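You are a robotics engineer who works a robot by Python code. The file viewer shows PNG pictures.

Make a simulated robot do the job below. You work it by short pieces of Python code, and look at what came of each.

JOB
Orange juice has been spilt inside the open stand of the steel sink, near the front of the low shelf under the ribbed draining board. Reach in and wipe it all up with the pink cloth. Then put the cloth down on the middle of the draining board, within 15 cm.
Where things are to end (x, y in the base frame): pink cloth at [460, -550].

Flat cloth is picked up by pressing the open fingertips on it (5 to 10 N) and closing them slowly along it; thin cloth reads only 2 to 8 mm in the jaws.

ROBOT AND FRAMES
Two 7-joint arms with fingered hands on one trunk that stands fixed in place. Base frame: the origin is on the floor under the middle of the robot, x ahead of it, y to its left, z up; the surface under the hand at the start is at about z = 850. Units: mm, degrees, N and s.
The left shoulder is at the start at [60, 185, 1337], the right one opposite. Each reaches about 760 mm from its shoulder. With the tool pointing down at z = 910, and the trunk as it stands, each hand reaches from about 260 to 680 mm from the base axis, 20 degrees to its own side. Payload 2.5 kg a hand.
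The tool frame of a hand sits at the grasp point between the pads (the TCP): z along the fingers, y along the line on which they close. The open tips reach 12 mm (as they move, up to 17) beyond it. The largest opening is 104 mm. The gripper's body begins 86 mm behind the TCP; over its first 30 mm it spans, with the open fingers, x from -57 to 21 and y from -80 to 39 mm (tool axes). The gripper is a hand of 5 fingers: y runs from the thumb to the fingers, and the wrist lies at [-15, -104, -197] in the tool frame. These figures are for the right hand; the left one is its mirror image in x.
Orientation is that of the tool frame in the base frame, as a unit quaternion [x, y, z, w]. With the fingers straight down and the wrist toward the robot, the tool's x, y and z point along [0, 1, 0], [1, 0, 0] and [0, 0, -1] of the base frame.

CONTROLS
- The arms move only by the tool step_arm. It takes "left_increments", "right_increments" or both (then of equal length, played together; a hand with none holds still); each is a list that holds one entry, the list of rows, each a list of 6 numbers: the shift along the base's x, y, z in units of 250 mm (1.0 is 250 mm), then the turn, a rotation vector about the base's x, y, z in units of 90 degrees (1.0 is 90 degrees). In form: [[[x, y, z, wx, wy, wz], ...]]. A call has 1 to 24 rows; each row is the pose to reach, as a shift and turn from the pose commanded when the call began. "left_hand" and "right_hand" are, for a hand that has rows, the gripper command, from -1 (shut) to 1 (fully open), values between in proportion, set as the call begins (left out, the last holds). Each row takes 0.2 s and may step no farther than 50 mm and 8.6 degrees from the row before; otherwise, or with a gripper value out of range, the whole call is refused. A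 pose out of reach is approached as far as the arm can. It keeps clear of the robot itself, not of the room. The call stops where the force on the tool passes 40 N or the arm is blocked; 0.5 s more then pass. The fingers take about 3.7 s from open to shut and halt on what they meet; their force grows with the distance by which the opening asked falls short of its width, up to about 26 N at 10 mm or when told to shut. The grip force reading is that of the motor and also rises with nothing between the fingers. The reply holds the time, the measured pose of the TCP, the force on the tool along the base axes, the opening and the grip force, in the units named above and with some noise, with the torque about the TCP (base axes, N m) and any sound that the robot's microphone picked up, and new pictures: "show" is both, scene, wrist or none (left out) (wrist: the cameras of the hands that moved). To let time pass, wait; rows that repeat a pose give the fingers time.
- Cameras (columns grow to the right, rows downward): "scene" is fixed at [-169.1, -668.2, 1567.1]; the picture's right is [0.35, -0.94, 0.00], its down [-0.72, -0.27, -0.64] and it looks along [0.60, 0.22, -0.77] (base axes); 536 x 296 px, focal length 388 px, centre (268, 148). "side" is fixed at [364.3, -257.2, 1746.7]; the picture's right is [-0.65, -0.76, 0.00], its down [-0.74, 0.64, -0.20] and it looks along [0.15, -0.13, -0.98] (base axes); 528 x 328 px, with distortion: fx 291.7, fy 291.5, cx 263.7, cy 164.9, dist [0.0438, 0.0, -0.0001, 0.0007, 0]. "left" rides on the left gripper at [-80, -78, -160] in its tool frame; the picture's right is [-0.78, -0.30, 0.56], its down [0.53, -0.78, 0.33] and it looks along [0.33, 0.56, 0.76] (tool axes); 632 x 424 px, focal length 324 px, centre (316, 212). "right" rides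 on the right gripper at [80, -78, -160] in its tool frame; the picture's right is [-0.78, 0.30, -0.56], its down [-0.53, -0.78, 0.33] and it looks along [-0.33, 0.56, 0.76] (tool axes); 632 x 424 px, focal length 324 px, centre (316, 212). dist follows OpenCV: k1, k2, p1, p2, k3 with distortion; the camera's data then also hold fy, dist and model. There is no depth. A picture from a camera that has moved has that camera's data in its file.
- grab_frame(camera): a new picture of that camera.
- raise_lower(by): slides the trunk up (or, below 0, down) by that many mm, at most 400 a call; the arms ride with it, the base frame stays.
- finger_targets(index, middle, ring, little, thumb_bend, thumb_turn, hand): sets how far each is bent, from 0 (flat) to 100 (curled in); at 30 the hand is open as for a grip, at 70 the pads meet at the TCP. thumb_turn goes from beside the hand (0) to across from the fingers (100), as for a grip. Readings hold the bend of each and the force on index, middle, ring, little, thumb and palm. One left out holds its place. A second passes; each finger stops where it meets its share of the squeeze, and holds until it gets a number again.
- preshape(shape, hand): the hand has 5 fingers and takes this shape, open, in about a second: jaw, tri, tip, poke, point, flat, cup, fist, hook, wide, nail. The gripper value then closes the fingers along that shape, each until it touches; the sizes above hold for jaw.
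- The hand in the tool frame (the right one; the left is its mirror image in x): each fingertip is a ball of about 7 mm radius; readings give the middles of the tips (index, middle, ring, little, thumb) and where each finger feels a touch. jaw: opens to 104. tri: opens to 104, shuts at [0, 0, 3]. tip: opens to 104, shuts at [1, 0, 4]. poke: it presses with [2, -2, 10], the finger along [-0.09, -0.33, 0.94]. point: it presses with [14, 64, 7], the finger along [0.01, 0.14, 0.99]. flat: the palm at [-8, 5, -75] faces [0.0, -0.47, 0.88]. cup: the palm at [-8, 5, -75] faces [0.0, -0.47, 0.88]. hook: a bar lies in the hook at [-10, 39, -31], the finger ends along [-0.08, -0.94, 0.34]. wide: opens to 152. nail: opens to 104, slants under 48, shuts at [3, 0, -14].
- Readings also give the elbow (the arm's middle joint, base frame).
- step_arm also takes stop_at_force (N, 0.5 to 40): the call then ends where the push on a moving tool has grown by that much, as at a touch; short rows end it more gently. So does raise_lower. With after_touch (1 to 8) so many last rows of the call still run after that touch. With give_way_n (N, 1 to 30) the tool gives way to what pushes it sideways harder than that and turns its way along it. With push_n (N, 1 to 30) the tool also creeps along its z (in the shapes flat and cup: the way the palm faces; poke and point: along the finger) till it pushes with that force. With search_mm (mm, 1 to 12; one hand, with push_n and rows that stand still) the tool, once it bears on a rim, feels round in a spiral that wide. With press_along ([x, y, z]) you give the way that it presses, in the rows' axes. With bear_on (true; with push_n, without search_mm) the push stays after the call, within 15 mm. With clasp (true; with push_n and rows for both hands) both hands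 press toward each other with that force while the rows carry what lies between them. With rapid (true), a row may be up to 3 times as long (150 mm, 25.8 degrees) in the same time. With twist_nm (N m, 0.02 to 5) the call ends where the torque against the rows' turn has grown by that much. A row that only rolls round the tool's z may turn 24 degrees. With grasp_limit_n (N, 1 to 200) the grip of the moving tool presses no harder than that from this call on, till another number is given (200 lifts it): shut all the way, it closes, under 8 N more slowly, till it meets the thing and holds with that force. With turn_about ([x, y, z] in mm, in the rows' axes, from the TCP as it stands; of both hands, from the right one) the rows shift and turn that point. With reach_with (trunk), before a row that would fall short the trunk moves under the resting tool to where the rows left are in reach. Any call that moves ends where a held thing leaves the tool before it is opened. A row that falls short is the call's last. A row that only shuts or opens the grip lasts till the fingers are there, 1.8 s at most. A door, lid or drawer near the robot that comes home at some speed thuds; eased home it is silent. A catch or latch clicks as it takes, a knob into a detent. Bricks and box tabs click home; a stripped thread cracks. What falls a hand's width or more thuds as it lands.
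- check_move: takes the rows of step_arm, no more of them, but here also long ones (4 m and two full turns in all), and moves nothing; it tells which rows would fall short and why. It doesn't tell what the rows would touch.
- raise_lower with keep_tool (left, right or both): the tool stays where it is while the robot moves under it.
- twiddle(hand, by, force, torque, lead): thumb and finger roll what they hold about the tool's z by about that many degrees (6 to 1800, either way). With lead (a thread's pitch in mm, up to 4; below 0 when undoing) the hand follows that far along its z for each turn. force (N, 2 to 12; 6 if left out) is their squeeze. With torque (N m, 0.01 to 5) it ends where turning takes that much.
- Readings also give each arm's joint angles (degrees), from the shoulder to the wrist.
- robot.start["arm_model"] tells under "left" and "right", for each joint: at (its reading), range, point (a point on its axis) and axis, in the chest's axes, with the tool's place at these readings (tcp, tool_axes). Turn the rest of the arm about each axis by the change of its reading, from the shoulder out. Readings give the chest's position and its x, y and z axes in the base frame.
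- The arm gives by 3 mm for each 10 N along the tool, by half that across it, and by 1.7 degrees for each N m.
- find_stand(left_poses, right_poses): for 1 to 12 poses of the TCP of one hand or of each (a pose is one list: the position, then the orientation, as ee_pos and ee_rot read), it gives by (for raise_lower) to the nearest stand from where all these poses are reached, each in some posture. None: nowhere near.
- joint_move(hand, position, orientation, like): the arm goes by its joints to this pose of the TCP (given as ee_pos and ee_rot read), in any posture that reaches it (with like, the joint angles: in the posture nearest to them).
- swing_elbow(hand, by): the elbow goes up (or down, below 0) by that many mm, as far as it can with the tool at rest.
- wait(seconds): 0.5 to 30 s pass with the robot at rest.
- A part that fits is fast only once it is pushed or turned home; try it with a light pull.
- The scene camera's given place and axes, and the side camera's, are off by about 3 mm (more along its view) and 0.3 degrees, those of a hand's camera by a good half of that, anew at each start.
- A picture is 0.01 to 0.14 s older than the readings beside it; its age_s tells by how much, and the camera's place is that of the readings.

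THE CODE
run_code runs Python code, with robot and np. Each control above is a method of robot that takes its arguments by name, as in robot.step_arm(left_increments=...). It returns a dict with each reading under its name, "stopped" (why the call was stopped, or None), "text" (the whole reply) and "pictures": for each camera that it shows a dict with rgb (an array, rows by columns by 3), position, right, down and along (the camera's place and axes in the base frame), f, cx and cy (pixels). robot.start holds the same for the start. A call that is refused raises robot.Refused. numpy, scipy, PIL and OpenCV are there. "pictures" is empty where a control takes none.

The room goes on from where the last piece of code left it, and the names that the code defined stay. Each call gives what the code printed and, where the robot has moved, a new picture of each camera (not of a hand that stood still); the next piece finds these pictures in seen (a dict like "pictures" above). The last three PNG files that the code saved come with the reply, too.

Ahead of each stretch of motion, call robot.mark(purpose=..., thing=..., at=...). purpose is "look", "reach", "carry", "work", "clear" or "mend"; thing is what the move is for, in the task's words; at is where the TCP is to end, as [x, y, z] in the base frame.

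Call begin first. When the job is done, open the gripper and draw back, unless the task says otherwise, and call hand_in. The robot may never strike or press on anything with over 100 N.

Request:
begin()

```text
The code runs in /workdir/runs/start0.
clock: 0.0
left_ee_pos: [383.7, -18.3, 1062.4]
left_ee_rot: [0.707, 0.707, 0.0, 0.0]
left_contact_force: [0.4, -0.8, -0.5]
left_moment: [-0.03, -0.03, -0.02]
left_finger_gap: 103.6
left_grasp_force: 0.0
left_shape: jaw
left_bend: [30.0, 30.0, 30.0, 30.0, 30.0, 97.0]
left_finger forces: [0.0, 0.0, 0.1, 0.0, 0.0, 0.1]
left_fingertips: [[-5.9, 57.8, 2.7], [10.9, 58.5, 3.9], [28.6, 59.5, 0.0], [42.6, 58.0, -18.8], [-0.3, -58.9, 3.0]]
left_joint angles: [28.4, 4.4, -52.2, 120.2, -4.4, -111.4, 50.6]
left_elbow: [198.9, 189.4, 1106.0]
right_ee_pos: [373.5, -394.3, 1068.9]
right_ee_rot: [0.707, 0.707, 0.0, 0.0]
right_contact_force: [1.3, -0.6, 0.1]
right_moment: [0.0, 0.01, -0.01]
right_finger_gap: 103.8
right_grasp_force: 0.1
right_shape: jaw
right_bend: [30.0, 30.0, 30.0, 30.0, 30.0, 97.0]
right_finger forces: [0.0, 0.0, 0.0, 0.0, 0.1, 0.0]
right_fingertips: [[5.8, 57.5, 2.8], [-10.3, 58.9, 3.9], [-28.1, 58.7, 0.3], [-42.4, 57.4, -19.9], [0.1, -59.2, 2.4]]
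right_joint angles: [-9.2, 120.5, -33.5, 116.0, 47.2, -7.8, 68.2]
right_elbow: [95.7, -423.2, 1462.4]
trunk travel left (down, up): [-732.0, 208.0]
chest position: [-1.2, 0.3, 1336.1]
chest axes: [[1.0, -0.0002, 0.0], [0.0002, 1.0, 0.0], [0.0, 0.0, 1.0]]
at 0 s; pictures: scene, right, left, side
```

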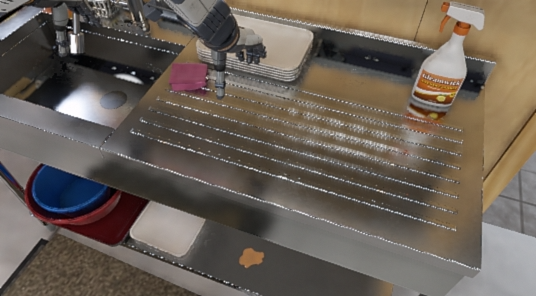

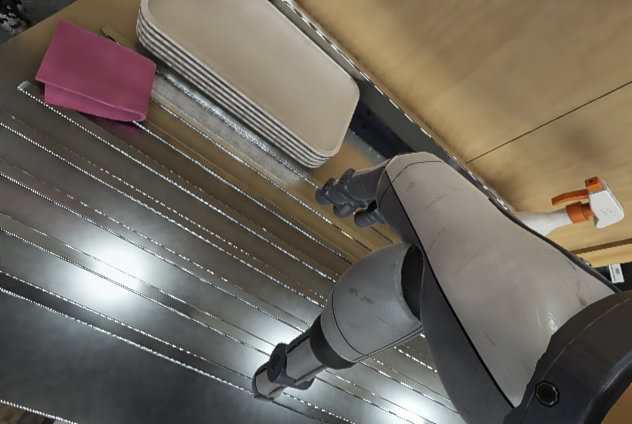

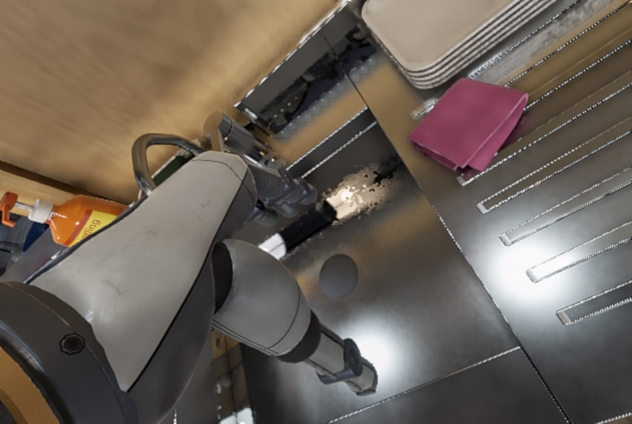

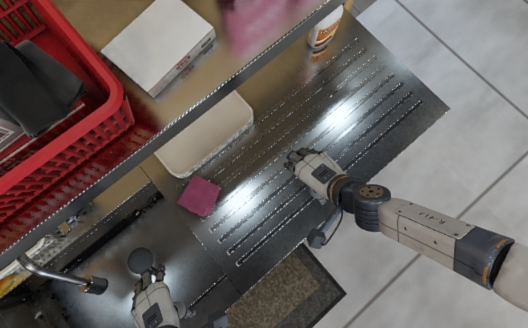

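```python
import json, cv2
from PIL import Image
S=robot.start
print([k for k in S.keys()])
print(json.dumps(S['arm_model'],default=lambda o:o.tolist())[:6000])
for c,p in S['pictures'].items():
    print(c,{k:(v if k!='rgb' else v.shape) for k,v in p.items()})
def save(p,name,s=3,box=None):
    im=Image.fromarray(p['rgb'])
    if box: im=im.crop(box)
    im.resize((im.width*s,im.height*s),Image.LANCZOS).save(name)
save(S['pictures']['scene'],'a.png');save(S['pictures']['side'],'b.png')
```

```text
['stopped', 'text', 'clock', 'left_ee_pos', 'left_ee_rot', 'left_contact_force', 'left_moment', 'left_finger_gap', 'left_grasp_force', 'left_shape', 'left_bend', 'left_finger forces', 'left_fingertips', 'left_joint angles', 'left_elbow', 'right_ee_pos', 'right_ee_rot', 'right_contact_force', 'right_moment', 'right_finger_gap', 'right_grasp_force', 'right_shape', 'right_bend', 'right_finger forces', 'right_fingertips', 'right_joint angles', 'right_elbow', 'trunk travel left (down, up)', 'chest position', 'chest axes', 'pictures', 'arm_model']
{"left": {"at": [28.4, 4.43, -52.24, 120.19, -4.44, -111.39, 50.64], "range": [[-66.0, 170.0], [-23.0, 147.0], [-147.0, 147.0], [2.0, 144.0], [-164.0, 164.0], [-115.0, 115.0], [-172.0, 172.0]], "point": [[60.0, 126.2, 0.0], [60.0, 185.0, 0.0], [98.4, 191.2, -71.0], [199.4, 190.1, -232.0], [234.3, 123.6, -191.0], [278.9, -3.8, -76.8], [312.0, -3.7, -120.7]], "axis": [[0.0, -1.0, 0.0], [0.8796, 0.0, 0.4757], [-0.4742, -0.0773, 0.877], [-0.6729, -0.6105, -0.4177], [-0.2522, 0.7202, -0.6463], [-0.6171, -0.6342, -0.4658], [-0.602, -0.0007, 0.7985]], "slides": [false, false, false, false, false, false, false], "tcp": [383.4, -18.6, -274.0], "tool_axes": [[-0.0005, 1.0, 0.0006], [1.0, 0.0005, 0.0002], [0.0002, 0.0006, -1.0]]}, "right": {"at": [-9.17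, 120.47, -33.49, 116.0, 47.2, -7.81, 68.23], "range": [[-66.0, 170.0], [-23.0, 147.0], [-147.0, 147.0], [2.0, 144.0], [-164.0, 164.0], [-115.0, 115.0], [-172.0, 172.0]], "point": [[60.0, -126.2, 0.0], [60.0, -185.0, 0.0], [66.5, -254.8, 40.6], [96.8, -423.3, 123.1], [157.7, -430.8, 63.5], [270.2, -408.4, -71.0], [303.3, -408.4, -114.9]], "axis": [[0.0, -1.0, 0.0], [-0.9872, 0.0, 0.1594], [0.0808, -0.8619, 0.5006], [0.6593, 0.4229, 0.6216], [0.6364, 0.1263, -0.7609], [0.7417, -0.371, 0.5587], [0.6017, 0.0002, -0.7987]], "slides": [false, false, false, false, false, false, false], "tcp": [374.7, -393.4, -268.3], "tool_axes": [[0.0, 1.0, 0.0002], [1.0, 0.0, -0.0001], [-0.0001, 0.0002, -1.0]]}}
scene {'position': array([-169.1, -668.2, 1567.1]), 'right': array([ 0.3464, -0.9381,  0.    ]), 'down': array([-0.7197, -0.2657, -0.6414]), 'along': array([ 0.6017,  0.2222, -0.7672]), 'f': 388.5, 'cx': 268.0, 'cy': 148.0, 'age_s': 0.123, 'rgb': (296, 536, 3)}
right {'position': array([ 296.8, -313.9, 1226.8]), 'right': array([ 0.2959, -0.7763,  0.5566]), 'down': array([-0.7773, -0.5344, -0.3321]), 'along': array([ 0.5553, -0.3344, -0.7614]), 'f': 324.1, 'cx': 316.0, 'cy': 212.0, 'age_s': 0.054, 'rgb': (424, 632, 3)}
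left {'position': array([ 304.8, -100.1, 1223.1]), 'right': array([-0.2947, -0.7751, -0.5589]), 'down': array([-0.7765,  0.5352, -0.3327]), 'along': array([ 0.557 ,  0.3359, -0.7595]), 'f': 324.1, 'cx': 316.0, 'cy': 212.0, 'age_s': 0.032, 'rgb': (424, 632, 3)}
side {'position': array([ 364.3, -257.2, 1746.7]), 'right': array([-0.6511, -0.759 ,  0.    ]), 'down': array([-0.7443,  0.6385, -0.1956]), 'along': array([ 0.1484, -0.1273, -0.9807]), 'f': 291.7, 'cx': 263.7, 'cy': 164.9, 'fy': 291.5, 'dist': array([ 0.0438,  0.    , -0.0001,  0.0007,  0.    ]), 'model': 'radial', 'age_s': 0.066, 'rgb': (328, 528, 3)}
at 0 s; pictures: a.png, b.png
```

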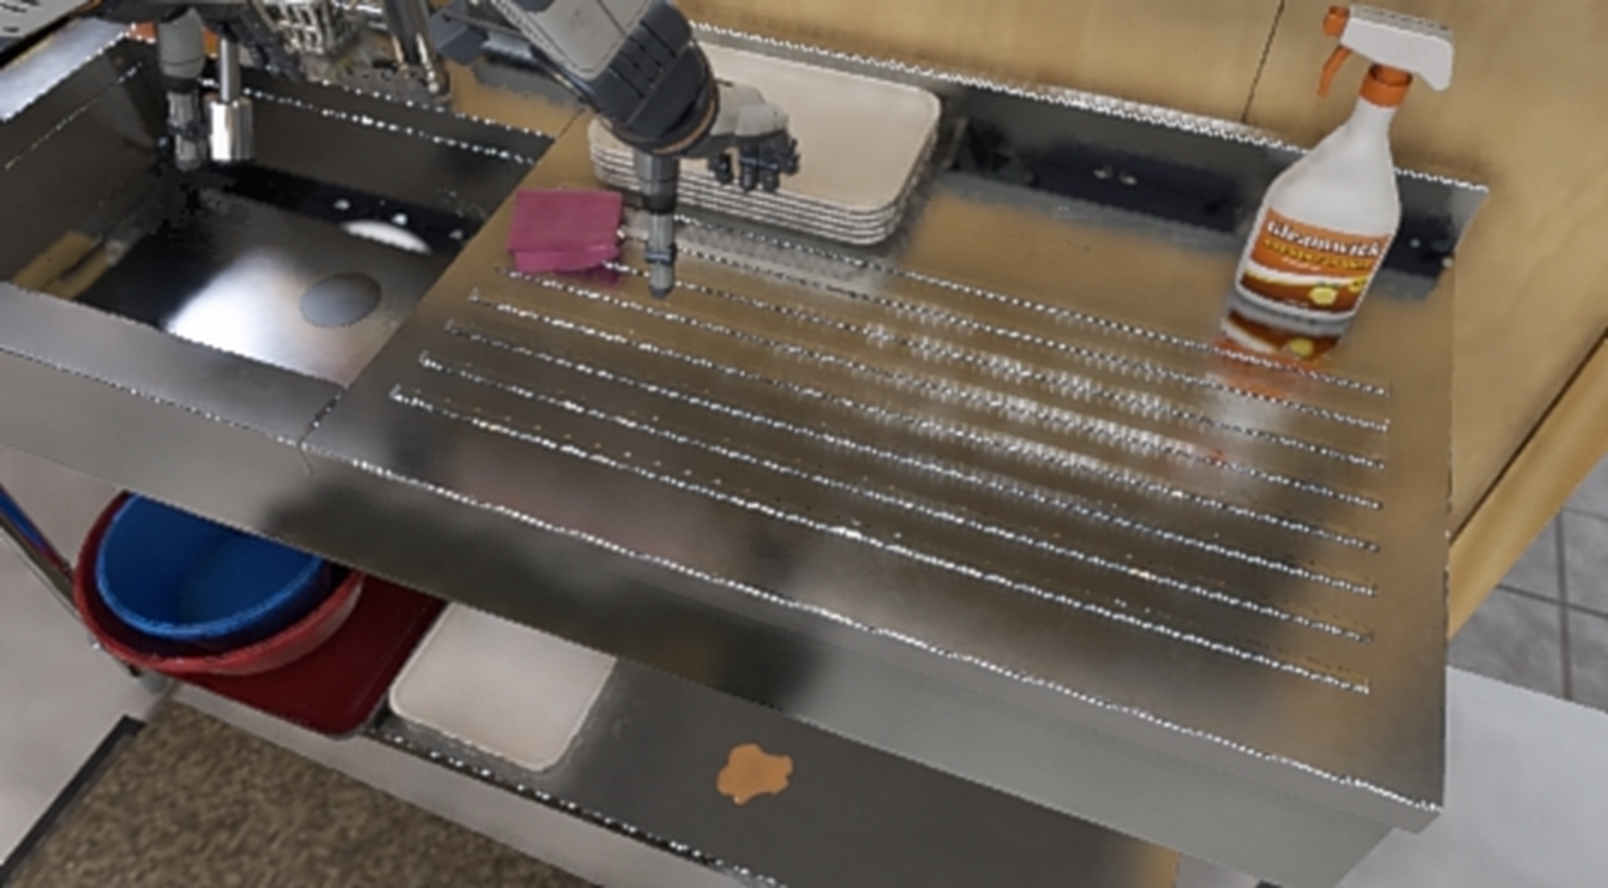

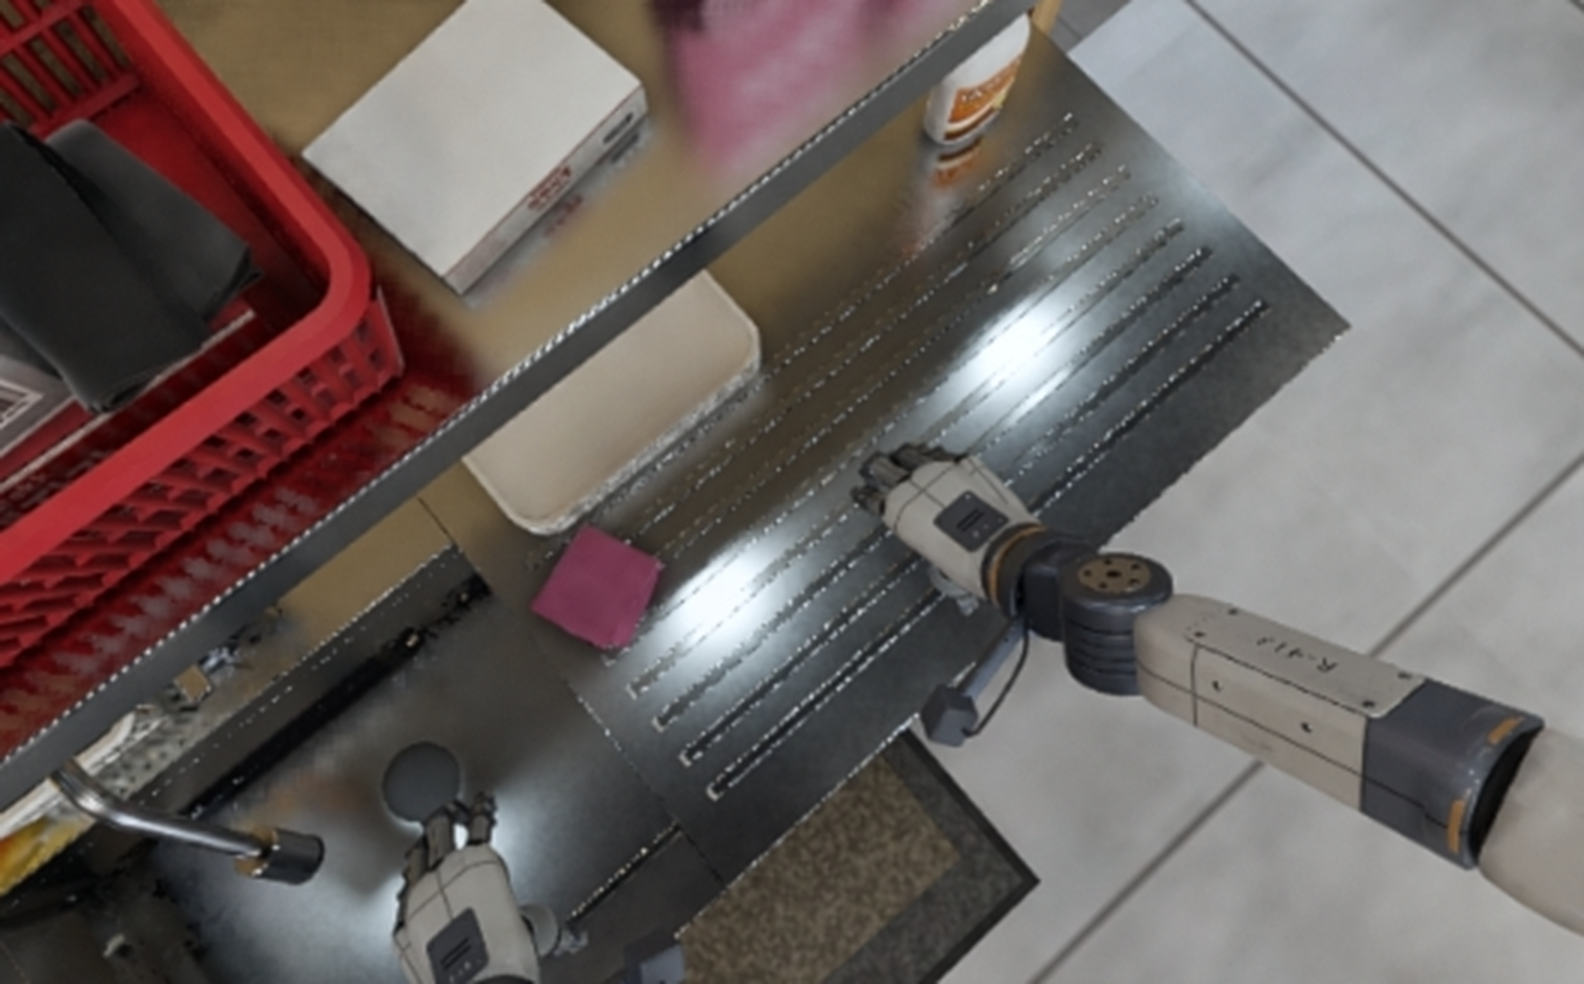

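```python
P=S['pictures']
def ray(p,u,v):
    x=(u-p['cx'])/p['f']; y=(v-p['cy'])/p.get('fy',p['f'])
    if 'dist' in p:
        K=np.array([[p['f'],0,p['cx']],[0,p['fy'],p['cy']],[0,0,1]])
        x,y=cv2.undistortPoints(np.array([[[u,v]]],float),K,np.array(p['dist']))[0,0]
    d=p['along']+x*p['right']+y*p['down']
    return np.array(p['position']),d/np.linalg.norm(d)
def onp(p,u,v,val,ax=2):
    o,d=ray(p,u,v); return o+d*(val-o[ax])/d[ax]
def tri(*obs):
    A=np.zeros((3,3));b=np.zeros(3);rs=[]
    for p,u,v in obs:
        o,d=ray(p,u,v);M=np.eye(3)-np.outer(d,d);A+=M;b+=M@o;rs.append((M,o))
    X=np.linalg.solve(A,b);return X.round(1),[round(float(np.linalg.norm(M@(X-o))),1) for M,o in rs]
def proj(p,X):
    d=np.array(X,float)-p['position'];z=d@p['along'];x=d@p['right']/z;y=d@p['down']/z
    if 'dist' in p:
        k=1+p['dist'][0]*(x*x+y*y);x*=k;y*=k
    return np.array([p['cx']+p['f']*x,p['cy']+p.get('fy',p['f'])*y])
save(P['right'],'a.png',6,(10,0,190,150));save(P['left'],'b.png',6,(380,50,560,200));save(P['scene'],'c.png',5,(0,140,300,296))
```

```text
at 0 s; pictures: a.png, b.png, c.png
```

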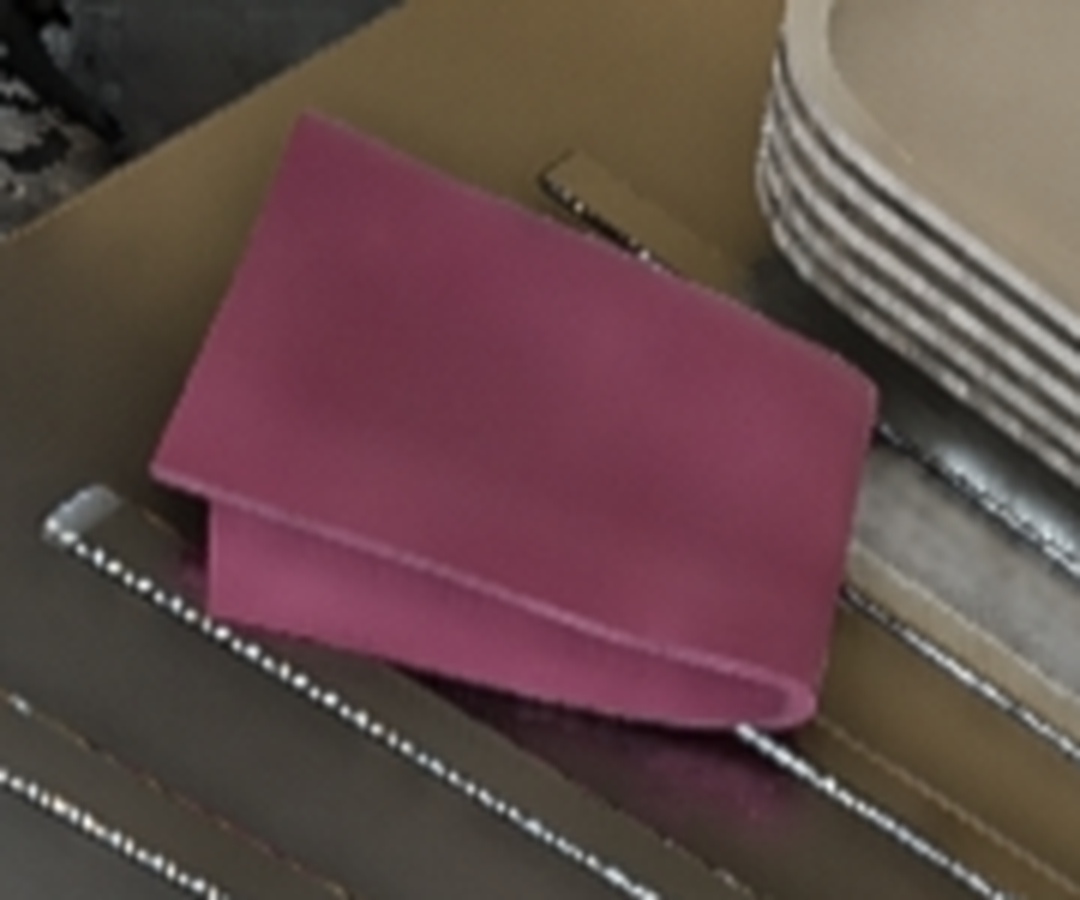

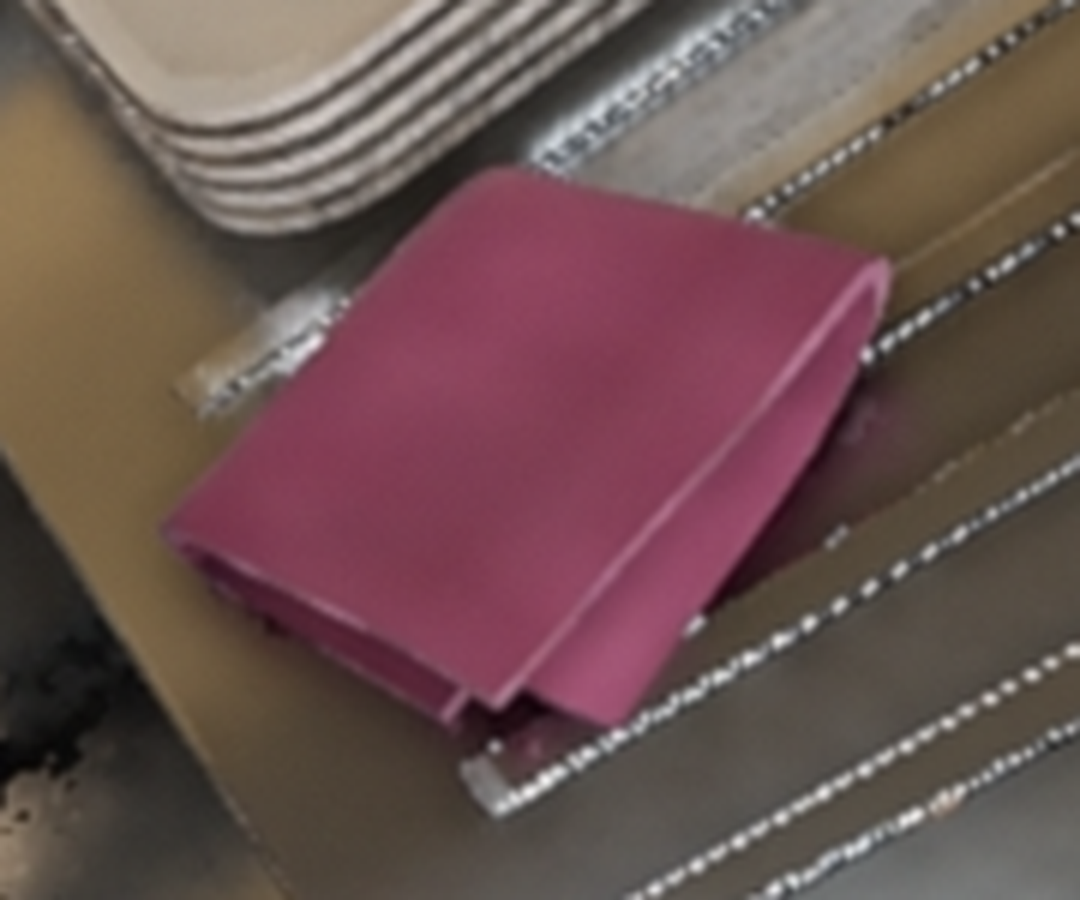

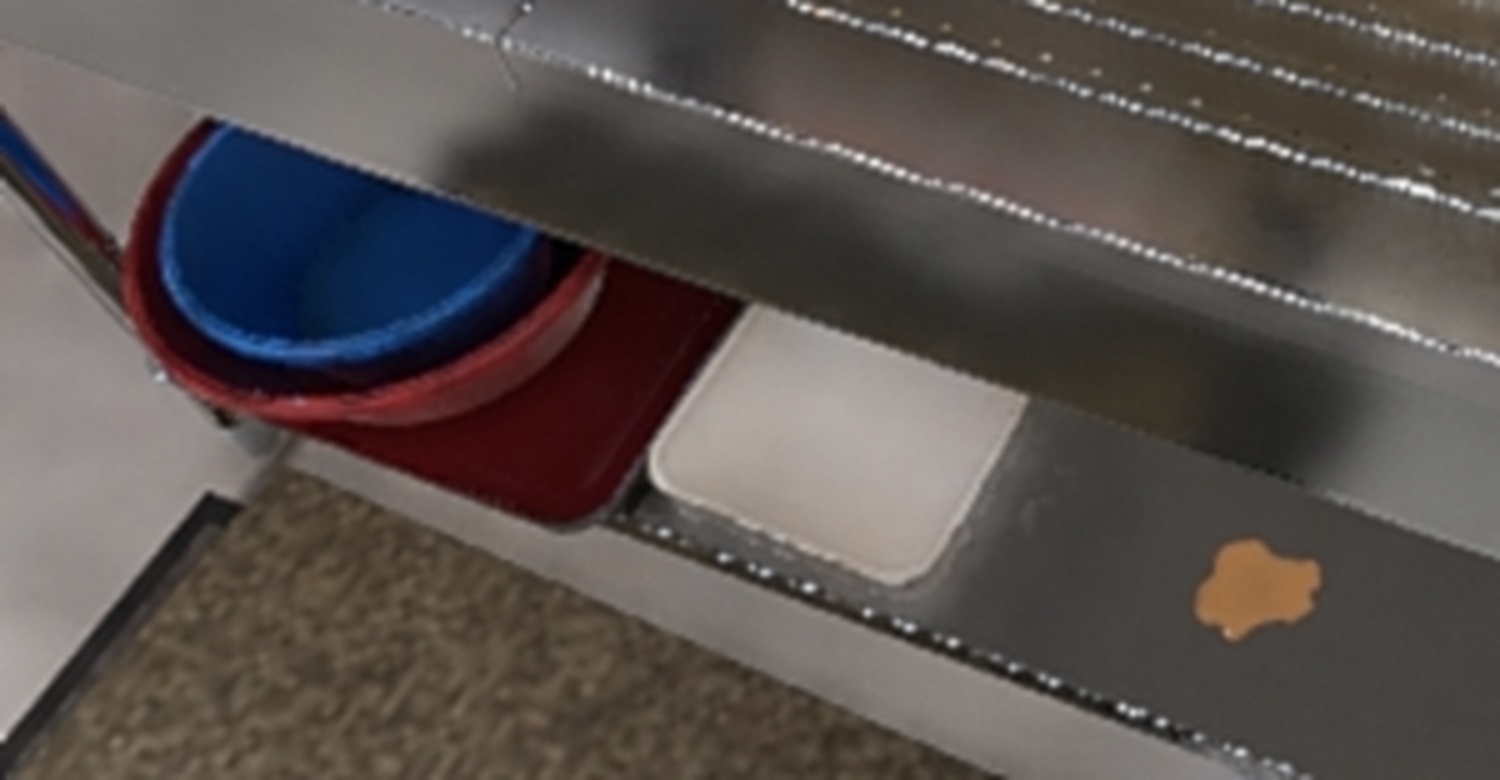

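```python
R_=lambda u,v:(P['right'],10+u/6,v/6)
L_=lambda u,v:(P['left'],380+u/6,50+v/6)
C_=lambda u,v:(P['scene'],u/3,v/3)
D_=lambda u,v:(P['side'],u/3,v/3)
print('far left',tri(R_(305,112),L_(165,530)),tri(R_(305,112),L_(165,530),C_(520,190),D_(531,606)))
print('near left top',tri(R_(152,468),L_(497,703)),tri(R_(152,468),L_(497,703),C_(506,250),D_(610,648)))
print('near right',tri(R_(812,700),L_(885,265)),tri(R_(812,700),L_(885,265),C_(619,255),D_(663,565)))
print('far right',tri(R_(875,385),L_(495,168)),tri(R_(875,385),L_(495,168),C_(621,194),D_(587,526)))
print('near low',tri(R_(210,615),L_(615,725)))
print('rib end',tri(R_(50,530),L_(497,812)))
print('rib end2',tri(R_(543,180),L_(205,412)))
print('corner front right',tri(C_(1440,808),D_(1350,325)))
print('seam front',tri(C_(303,445),D_(725,885)))
for uv in [(303,445),(850,622),(1440,808),(0,350)]: print('front edge',onp(*C_(*uv),850))
for uv in [(725,885),(1350,325),(1050,35)]: print('side edge',onp(*D_(*uv),850))
for z in [100,150,200,250,300,350]:
    print(z,'spill',onp(*C_(755,773),z).round(),'front',onp(*C_(375,735),z).round(),onp(*C_(780,885),z).round(),'tray',onp(*C_(545,768),z+20).round(),onp(*C_(615,660),z+20).round())
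for x in [180,200,220,240]:
    print(x,[onp(*C_(*uv),x,0).round() for uv in [(0,447),(615,657),(1180,850),(1395,828),(1420,830),(1335,888)]])
```

```text
far left (array([ 576.7, -102. ,  870.7]), [0.3, 0.3]) (array([ 579.3, -101.7,  868.8]), [1.6, 0.7, 1.6, 0.6])
near left top (array([ 498.6, -132.8,  868.7]), [0.8, 0.8]) (array([ 497.1, -134.2,  871.1]), [0.7, 1.9, 0.9, 1.6])
near right (array([ 530.9, -227.8,  871.3]), [0.6, 0.6]) (array([ 529.8, -228.4,  869.5]), [1.5, 2.5, 3.5, 4.2])
far right (array([ 605.8, -195.4,  869.2]), [0.3, 0.3]) (array([ 607.2, -194.9,  868.7]), [1.1, 0.9, 1.6, 1.8])
near low (array([ 489. , -147.9,  853.7]), [1.1, 1.1])
rib end (array([ 488.2, -122.5,  850.6]), [0.8, 0.8])
rib end2 (array([ 611. , -123.6,  853.7]), [0.3, 0.3])
corner front right (array([ 252. , -945.9,  848.1]), [0.7, 0.7])
seam front (array([254.2, -79.8, 846.7]), [1.9, 1.9])
front edge [253.24817305 -84.22518051 850.        ]
front edge [ 249.85574538 -548.34901312  850.        ]
front edge [ 250.37224281 -944.43004226  850.        ]
front edge [252.64604992 224.59096192 850.        ]
side edge [253.30032508 -78.9188028  850.        ]
side edge [ 252.52297851 -945.26567634  850.        ]
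side edge [ 715.07212167 -948.96500575  850.        ]
100 spill [ 425. -379.  100.] front [297. 125. 100.] [ 299. -463.  100.] tray [ 328. -122.  120.] [ 504. -137.  120.]
150 spill [ 405. -389.  150.] front [281.  98. 150.] [ 283. -470.  150.] tray [ 311. -141.  170.] [ 481. -156.  170.]
200 spill [ 384. -399.  200.] front [265.  71. 200.] [ 267. -477.  200.] tray [ 293. -160.  220.] [ 457. -174.  220.]
250 spill [ 364. -409.  250.] front [249.  44. 250.] [ 251. -484.  250.] tray [ 276. -179.  270.] [ 434. -192.  270.]
300 spill [ 344. -419.  300.] front [233.  17. 300.] [ 235. -491.  300.] tray [ 259. -198.  320.] [ 411. -211.  320.]
350 spill [ 324. -429.  350.] front [217. -10. 350.] [ 219. -498.  350.] tray [ 242. -216.  370.] [ 388. -229.  370.]
180 [array([180., 172., 823.]), array([ 180., -394.,  821.]), array([ 180., -799.,  820.]), array([ 180., -889.,  935.]), array([ 180., -899.,  941.]), array([ 180., -889.,  840.])]
200 [array([200., 220., 781.]), array([ 200., -378.,  779.]), array([ 200., -806.,  777.]), array([ 200., -901.,  899.]), array([ 200., -912.,  905.]), array([ 200., -901.,  798.])]
220 [array([220., 268., 738.]), array([ 220., -362.,  736.]), array([ 220., -814.,  734.]), array([ 220., -914.,  862.]), array([ 220., -926.,  870.]), array([ 220., -914.,  756.])]
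240 [array([240., 316., 696.]), array([ 240., -346.,  693.]), array([ 240., -821.,  691.]), array([ 240., -926.,  826.]), array([ 240., -939.,  834.]), array([ 240., -926.,  714.])]
at 0 s; pictures: none, as the robot has not moved
```

```python
from scipy.spatial.transform import Rotation as Ro, Slerp
print('tray corner top', tri(R_(790,70),L_(200,130)), 'tray near edge', onp(*D_(640,455),895), onp(*D_(740,385),895), onp(*R_(1000,400),870))
print('wall shelf',[[onp(*D_(*uv),z).round() for uv in [(0,815),(1040,10)]] for z in (1250,1350,1450)])
print('tap',tri(C_(230,140),D_(300,858)))
print('floor seen',[onp(*C_(*uv),0).round() for uv in [(0,460),(0,700),(0,888),(150,685),(125,720),(600,888)]])
print('mat',[onp(*D_(*uv),0).round() for uv in [(1040,880),(940,984),(690,984)]])
R0=Ro.from_quat([0.70711,0.70711,0,0])
def ori(yaw=0,pitch=0,roll=0):
    # yaw about z; pitch>0 tips the fingers forward
    return Ro.from_euler('z',yaw,degrees=True)*Ro.from_euler('y',-pitch,degrees=True)*Ro.from_euler('x',roll,degrees=True)*R0
def row(p0,r0,p,r): return list(map(float,np.r_[(np.array(p)-p0)/250,(r*r0.inv()).as_rotvec(degrees=True)/90]))
pl=np.array(S['left_ee_pos']);pr=np.array(S['right_ee_pos'])
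r=robot.check_move(right_increments=[[row(pr,R0,[553,-160,930],ori(21)),row(pr,R0,[553,-160,865],ori(21)),row(pr,R0,[500,-200,1050],ori(15)),row(pr,R0,[150,-480,1050],ori(-20))]]);print(r)
r=robot.check_move(left_increments=[[row(pl,R0,[300,250,1040],ori(10)),row(pl,R0,[130,400,950],ori(30))]]);print(r)
for z in (160,220): print(robot.find_stand(right_poses=[[450,-395,z]+list(ori(0).as_quat()),[330,-395,z]+list(ori(0).as_quat())]))
```

```text
tray corner top (array([ 638. , -153.6,  896.3]), [1.8, 1.8]) tray near edge [ 622.35618263 -279.40078063  895.        ] [ 613.42983264 -402.42058706  895.        ] [ 622.13333224 -213.79506071  870.        ]
wall shelf [[array([ 579.,  102., 1250.]), array([ 576., -648., 1250.])], [array([ 536.,   30., 1350.]), array([ 533., -569., 1350.])], [array([ 492.,  -42., 1450.]), array([ 491., -491., 1450.])]]
tap (array([530.5, 186.9, 888.1]), [2.2, 2.2])
floor seen [array([ 543., 1080.,    0.]), array([184., 731.,   0.]), array([-32., 522.,   0.]), array([281., 540.,   0.]), array([222., 535.,   0.]), array([ 244., -226.,    0.])]
mat [array([-223., -360.,    0.]), array([-231., -100.,    0.]), array([ 62., 243.,   0.])]
{'stopped': None, 'text': 'every row is in reach\nright fingertips at the last pose, as now bent (base frame): [[208.0, -493.0, 1046.0], [203.0, -510.0, 1045.0], [197.0, -526.0, 1049.0], [190.0, -539.0, 1068.0], [96.0, -459.0, 1047.0]]', 'every row is in reach': '', 'right fingertips at the last pose, as now bent (base frame)': [[208.0, -493.0, 1046.0], [203.0, -510.0, 1045.0], [197.0, -526.0, 1049.0], [190.0, -539.0, 1068.0], [96.0, -459.0, 1047.0]], 'pictures': {}}
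{'stopped': None, 'text': 'left hand would fall short: row 1, 2 (row 1: joint 4 at its end (1 is at the shoulder); short by 130.0 mm and 4.0 degrees; another posture of the arm reaches the last pose; with reach_with the robot looks for a place from which the rows are in reach)\nleft fingertips at the last pose, as now bent (base frame): [[183.0, 424.0, 947.0], [175.0, 439.0, 946.0], [168.0, 454.0, 950.0], [158.0, 465.0, 969.0], [79.0, 370.0, 948.0]]', 'left hand would fall short': 'row 1, 2 (row 1: joint 4 at its end (1 is at the shoulder); short by 130.0 mm and 4.0 degrees; another posture of the arm reaches the last pose; with reach_with the robot looks for a place from which the rows are in reach)', 'left fingertips at the last pose, as now bent (base frame)': [[183.0, 424.0, 947.0], [175.0, 439.0, 946.0], [168.0, 454.0, 950.0], [158.0, 465.0, 969.0], [79.0, 370.0, 948.0]], 'pictures': {}}
{'stopped': None, 'text': 'by: -700.0', 'by': -700.0, 'pictures': {}}
{'stopped': None, 'text': 'by: -700.0', 'by': -700.0, 'pictures': {}}
at 0 s; pictures: scene, side
```

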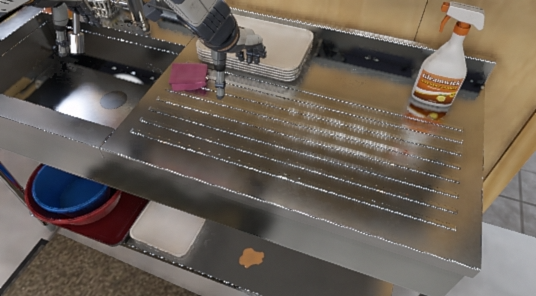

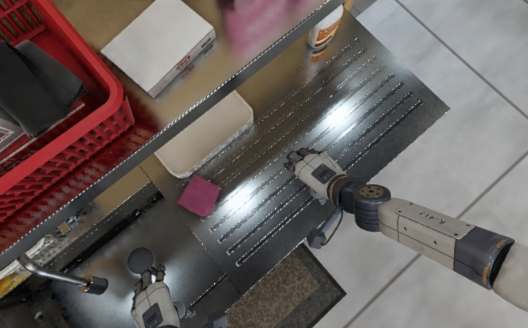

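```python
AM=S['arm_model']
def fk(side,q,chest=(-1.2,0.3,1336.1)):
    m=AM[side];Rm=np.eye(3);t=np.zeros(3);pts=[];axs=[]
    for i in range(7):
        p=np.array(m['point'][i]);a=np.array(m['axis'][i]);a=a/np.linalg.norm(a)
        pts.append(Rm@p+t);axs.append(Rm@a)
        Ri=Ro.from_rotvec(a*np.radians(q[i]-m['at'][i])).as_matrix()
        t=t+Rm@(p-Ri@p);Rm=Rm@Ri
    c=np.array(chest)
    return Rm@np.array(m['tcp'])+t+c,Ro.from_matrix(Rm@np.array(m['tool_axes']).T),np.array(pts)+c,np.array(axs)
def ik(side,q,p,r,chest=(-1.2,0.3,1336.1),n=30):
    q=np.array(q,float);rg=np.array(AM[side]['range'])
    for _ in range(n):
        x,R,pts,axs=fk(side,q,chest)
        e=np.r_[(np.array(p)-x)/300,(r*R.inv()).as_rotvec()]
        if np.linalg.norm(e)<1e-4:break
        J=np.vstack([np.cross(axs,x-pts).T/300,axs.T])
        dq=J.T@np.linalg.solve(J@J.T+1e-4*np.eye(6),e)
        lim=((q<=rg[:,0]+.01)&(dq<0))|((q>=rg[:,1]-.01)&(dq>0))
        if lim.any():
            J[:,lim]=0;dq=J.T@np.linalg.solve(J@J.T+1e-4*np.eye(6),e)
        q=np.clip(q+np.degrees(dq)*min(1,0.2/max(1e-9,abs(dq).max())),rg[:,0],rg[:,1])
    return q,np.linalg.norm(e)*300
from scipy.interpolate import PchipInterpolator
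def path(wps,n,ease=True):
    ps=np.array([w[0] for w in wps],float);rs=Ro.concatenate([w[1] for w in wps])
    seg=np.maximum(np.linalg.norm(np.diff(ps,axis=0),axis=1),[np.degrees((rs[i+1]*rs[i].inv()).magnitude())*5 for i in range(len(ps)-1)])
    s=np.r_[0,np.cumsum(seg)];s/=s[-1]
    v=np.ones(n)
    if ease and n>=5: v[0]=v[-1]=.45;v[1]=v[-2]=.8
    u=np.clip(np.cumsum(v)/v.sum(),0,1)
    return list(zip(PchipInterpolator(s,ps)(u),Slerp(s,rs)(u)))
def rows(wps,n,ease=True):
    return [row(np.array(wps[0][0],float),wps[0][1],p,r) for p,r in path(wps,n,ease)]
def sim(side,q,pp,chest=(-1.2,0.3,1336.1),every=2):
    for i,(p,r) in enumerate(pp):
        q,e=ik(side,q,p,r,chest);x,R,pts,_=fk(side,q,chest)
        cam=x+R.apply([80 if side=='right' else -80,-78,-160])
        if i%every==0 or i==len(pp)-1: print(i,'tcp',x.round(),'q',q.round(),'elb',pts[3].round(),'wr',pts[5].round(),'cam',cam.round(),'e%.1f'%e)
    return q
np.set_printoptions(suppress=True,linewidth=200)
ql=S['left_joint angles'];qr=S['right_joint angles']
for wl in ([(pl,R0),([400,180,1010],ori(25)),([310,380,970],ori(55)),([150,470,930],ori(80))],
           [(pl,R0),([380,180,990],ori(15)),([290,350,950],ori(35)),([130,430,920],ori(50))]):
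    sim('left',ql,path(wl,16));print(robot.check_move(left_increments=[rows(wl,16)])['text'])
wr=[(pr,R0),([500,-220,1000],ori(16)),([545,-162,935],ori(21))]
q1=sim('right',qr,path(wr,16))
```

```text
0 tcp [ 388.    1. 1057.] q [  27.    7.  -50.  121.   -4. -111.   51.] elb [ 194.  204. 1102.] wr [ 283.   11. 1254.] cam [ 313.  -82. 1217.] e0.0
2 tcp [ 397.   76. 1036.] q [  21.   17.  -42.  125.   -3. -107.   54.] elb [ 167.  253. 1097.] wr [ 292.   69. 1233.] cam [ 337.  -18. 1196.] e0.0
4 tcp [ 400.  157. 1015.] q [  13.   27.  -32.  127.   -1. -102.   57.] elb [ 132.  300. 1102.] wr [ 297.  131. 1213.] cam [ 358.   53. 1175.] e0.0
6 tcp [390. 238. 998.] q [  4.  36. -20. 126.   3. -97.  62.] elb [  93.  337. 1115.] wr [ 295.  194. 1196.] cam [ 369.  129. 1158.] e0.0
8 tcp [353. 320. 984.] q [-12.  44.  -5. 127.   7. -90.  69.] elb [  37.  370. 1139.] wr [ 269.  257. 1181.] cam [ 354.  208. 1144.] e0.0
10 tcp [306. 384. 969.] q [-29.  45.  10. 127.   8. -84.  75.] elb [ -16.  378. 1161.] wr [ 235.  306. 1166.] cam [ 329.  275. 1129.] e0.0
12 tcp [243. 432. 951.] q [-44.  40.  22. 126.   7. -79.  80.] elb [ -69.  363. 1177.] wr [ 189.  341. 1148.] cam [ 287.  329. 1111.] e0.0
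14 tcp [170. 464. 934.] q [-56.  31.  31. 124.   6. -71.  83.] elb [-118.  333. 1194.] wr [ 133.  365. 1132.] cam [ 231.  371. 1094.] e0.0
15 tcp [150. 470. 930.] q [-58.  29.  33. 124.   6. -69.  84.] elb [-129.  324. 1199.] wr [ 117.  370. 1127.] cam [ 215.  379. 1090.] e0.0
every row is in reach
left fingertips at the last pose, as now bent (base frame): [[166.0, 526.0, 927.0], [149.0, 530.0, 926.0], [132.0, 534.0, 930.0], [117.0, 533.0, 949.0], [139.0, 412.0, 928.0]]
0 tcp [ 384.   -0. 1055.] q [  27.    8.  -51.  122.   -4. -110.   51.] elb [ 191.  205. 1101.] wr [ 279.   12. 1252.] cam [ 308.  -82. 1215.] e0.0
2 tcp [ 383.   70. 1027.] q [  19.   20.  -44.  128.   -2. -104.   52.] elb [ 155.  264. 1096.] wr [ 277.   73. 1224.] cam [ 315.  -19. 1187.] e0.0
4 tcp [ 381.  145. 1001.] q [  9.  32. -34. 130.   2. -94.  55.] elb [ 113.  320. 1107.] wr [ 276.  138. 1198.] cam [ 322.   50. 1161.] e0.0
6 tcp [373. 220. 980.] q [ -2.  43. -24. 129.   7. -85.  59.] elb [  71.  363. 1132.] wr [ 269.  199. 1177.] cam [ 325.  119. 1140.] e0.0
8 tcp [335. 296. 963.] q [-22.  54.  -8. 130.   9. -74.  69.] elb [  17.  402. 1180.] wr [ 235.  261. 1160.] cam [ 303.  189. 1123.] e0.0
10 tcp [285. 355. 948.] q [-47.  56.  10. 130.   8. -63.  77.] elb [ -35.  412. 1222.] wr [ 191.  306. 1146.] cam [ 268.  245. 1108.] e0.0
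12 tcp [222. 397. 934.] q [-66.  48.  23. 129.   4. -53.  79.] elb [ -94.  390. 1246.] wr [ 134.  338. 1132.] cam [ 218.  286. 1094.] e0.0
14 tcp [150. 425. 923.] q [-66.  20.  34. 126.  11. -43.  53.] elb [-162.  289. 1219.] wr [  69.  357. 1120.] cam [ 158.  314. 1083.] e0.0
15 tcp [130. 430. 920.] q [-66.  15.  36. 125.  14. -41.  46.] elb [-170.  264. 1216.] wr [  51.  360. 1117.] cam [ 141.  319. 1080.] e0.0
every row is in reach
left fingertips at the last pose, as now bent (base frame): [[172.0, 470.0, 917.0], [159.0, 482.0, 916.0], [147.0, 494.0, 920.0], [133.0, 501.0, 939.0], [92.0, 385.0, 918.0]]
0 tcp [ 380. -385. 1068.] q [-11. 120. -30. 116.  48.  -9.  68.] elb [ 101. -423. 1458.] wr [ 275. -402. 1265.] cam [ 301. -306. 1228.] e0.0
2 tcp [ 404. -351. 1062.] q [-22. 118. -16. 116.  49. -14.  68.] elb [ 124. -425. 1443.] wr [ 301. -372. 1260.] cam [ 321. -276. 1222.] e0.0
4 tcp [ 430. -314. 1051.] q [-38. 118.   3. 114.  48. -19.  68.] elb [ 154. -422. 1425.] wr [ 328. -342. 1248.] cam [ 343. -244. 1211.] e0.0
6 tcp [ 455. -280. 1036.] q [-53. 122.  17. 110.  45. -20.  72.] elb [ 190. -410. 1411.] wr [ 355. -313. 1233.] cam [ 365. -215. 1196.] e0.0
8 tcp [ 479. -248. 1018.] q [-64. 129.  26. 104.  43. -19.  76.] elb [ 225. -390. 1397.] wr [ 380. -286. 1215.] cam [ 385. -188. 1178.] e0.0
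10 tcp [ 502. -218.  999.] q [-66. 146.  16.  97.   9. -11. 122.] elb [ 275. -329. 1411.] wr [ 405. -261. 1196.] cam [ 404. -163. 1159.] e0.0
12 tcp [ 503. -202. 1004.] q [-66. 147.  18.  97.  11. -11. 119.] elb [ 277. -326. 1412.] wr [ 407. -250. 1200.] cam [ 403. -152. 1163.] e38.7
14 tcp [ 502. -192. 1006.] q [-66. 147.  19.  98.   9. -11. 120.] elb [ 277. -326. 1412.] wr [ 406. -245. 1201.] cam [ 398. -147. 1165.] e78.3
15 tcp [ 501. -190. 1006.] q [-66. 147.  19.  98.   8. -11. 121.] elb [ 277. -326. 1412.] wr [ 406. -244. 1201.] cam [ 397. -146. 1165.] e88.4
at 0 s; pictures: scene, side
```

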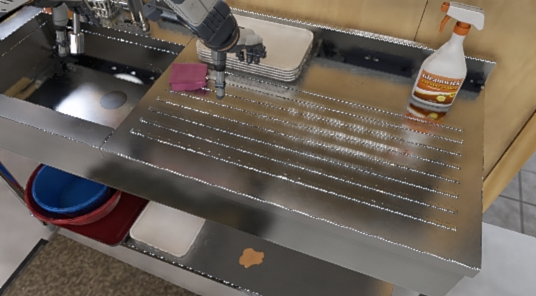

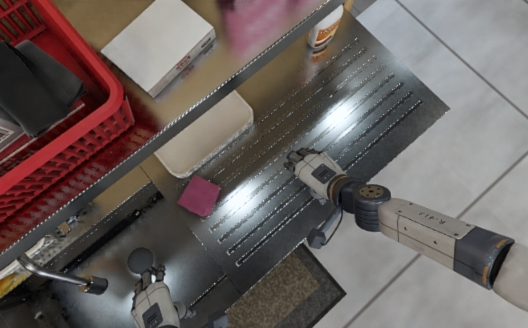

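```python
print(proj(P['left'],[530,187,888]),proj(P['left'],[530,187,1000]),proj(P['left'],[530,187,1050]))
def overlay(p,polys,name,s=2,box=None):
    im=np.array(Image.fromarray(p['rgb']).resize((p['rgb'].shape[1]*s,p['rgb'].shape[0]*s),Image.LANCZOS))
    for pts,col in polys:
        for X in pts:
            if (np.array(X)-p['position'])@p['along']>10:
                u=proj(p,X)*s;cv2.circle(im,(int(u[0]),int(u[1])),3,col,-1)
    if box: im=im[box[1]*s:box[3]*s,box[0]*s:box[2]*s]
    Image.fromarray(im).save(name)
wl=[(pl,R0),([375,180,1005],ori(20)),([290,370,965],ori(45)),([125,450,925],ori(70))]
sim('left',ql,path(wl,16))
pp=[p for p,r in path(wl,30)]
overlay(P['left'],[(pp,(0,255,0)),([[p[0],p[1],850] for p in pp],(255,0,0))],'a.png')
overlay(P['scene'],[(pp,(0,255,0)),([[p[0],p[1],850] for p in pp],(255,0,0)),([[125,450,z] for z in range(0,900,50)],(0,0,255))],'b.png',3)
print(robot.check_move(left_increments=[rows(wl,16)],right_increments=[rows(wr,16)])['text'])
```

```text
[246.87080696 273.41800471] [179.99924484 255.90721491] [139.75049606 245.3677964 ]
0 tcp [ 384.    0. 1056.] q [  27.    7.  -51.  122.   -4. -111.   51.] elb [ 192.  205. 1101.] wr [ 279.   12. 1254.] cam [ 308.  -82. 1216.] e0.0
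2 tcp [ 382.   74. 1034.] q [  19.   19.  -44.  128.   -3. -107.   53.] elb [ 157.  260. 1095.] wr [ 276.   72. 1231.] cam [ 317.  -18. 1194.] e0.0
4 tcp [ 377.  153. 1012.] q [   9.   31.  -33.  132.    1. -100.   57.] elb [ 114.  315. 1105.] wr [ 273.  136. 1209.] cam [ 326.   54. 1172.] e0.0
6 tcp [364. 233. 994.] q [ -3.  42. -20. 132.   5. -91.  63.] elb [  67.  359. 1129.] wr [ 264.  200. 1191.] cam [ 330.  127. 1154.] e0.0
8 tcp [330. 315. 979.] q [-23.  51.  -3. 132.  10. -81.  71.] elb [  11.  395. 1171.] wr [ 237.  265. 1176.] cam [ 314.  204. 1139.] e0.0
10 tcp [284. 376. 963.] q [-43.  51.  14. 130.  10. -73.  77.] elb [ -41.  397. 1200.] wr [ 201.  310. 1160.] cam [ 288.  264. 1123.] e0.0
12 tcp [221. 419. 946.] q [-57.  42.  25. 129.   6. -67.  80.] elb [ -97.  371. 1215.] wr [ 152.  339. 1143.] cam [ 246.  310. 1106.] e0.0
14 tcp [146. 446. 929.] q [-66.  28.  31. 127.   3. -59.  80.] elb [-147.  322. 1225.] wr [  92.  355. 1126.] cam [ 190.  343. 1089.] e0.0
15 tcp [125. 450. 925.] q [-66.  22.  33. 126.   3. -56.  76.] elb [-159.  297. 1221.] wr [  75.  357. 1122.] cam [ 173.  349. 1085.] e0.0
every row is in reach
left fingertips at the last pose, as now bent (base frame): [[150.0, 502.0, 922.0], [134.0, 509.0, 921.0], [119.0, 516.0, 925.0], [104.0, 518.0, 944.0], [105.0, 394.0, 923.0]]
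right fingertips at the last pose, as now bent (base frame): [[598.0, -135.0, 931.0], [605.0, -150.0, 930.0], [611.0, -166.0, 934.0], [615.0, -181.0, 953.0], [491.0, -182.0, 932.0]]
at 0 s; pictures: scene, side, a.png, b.png
```

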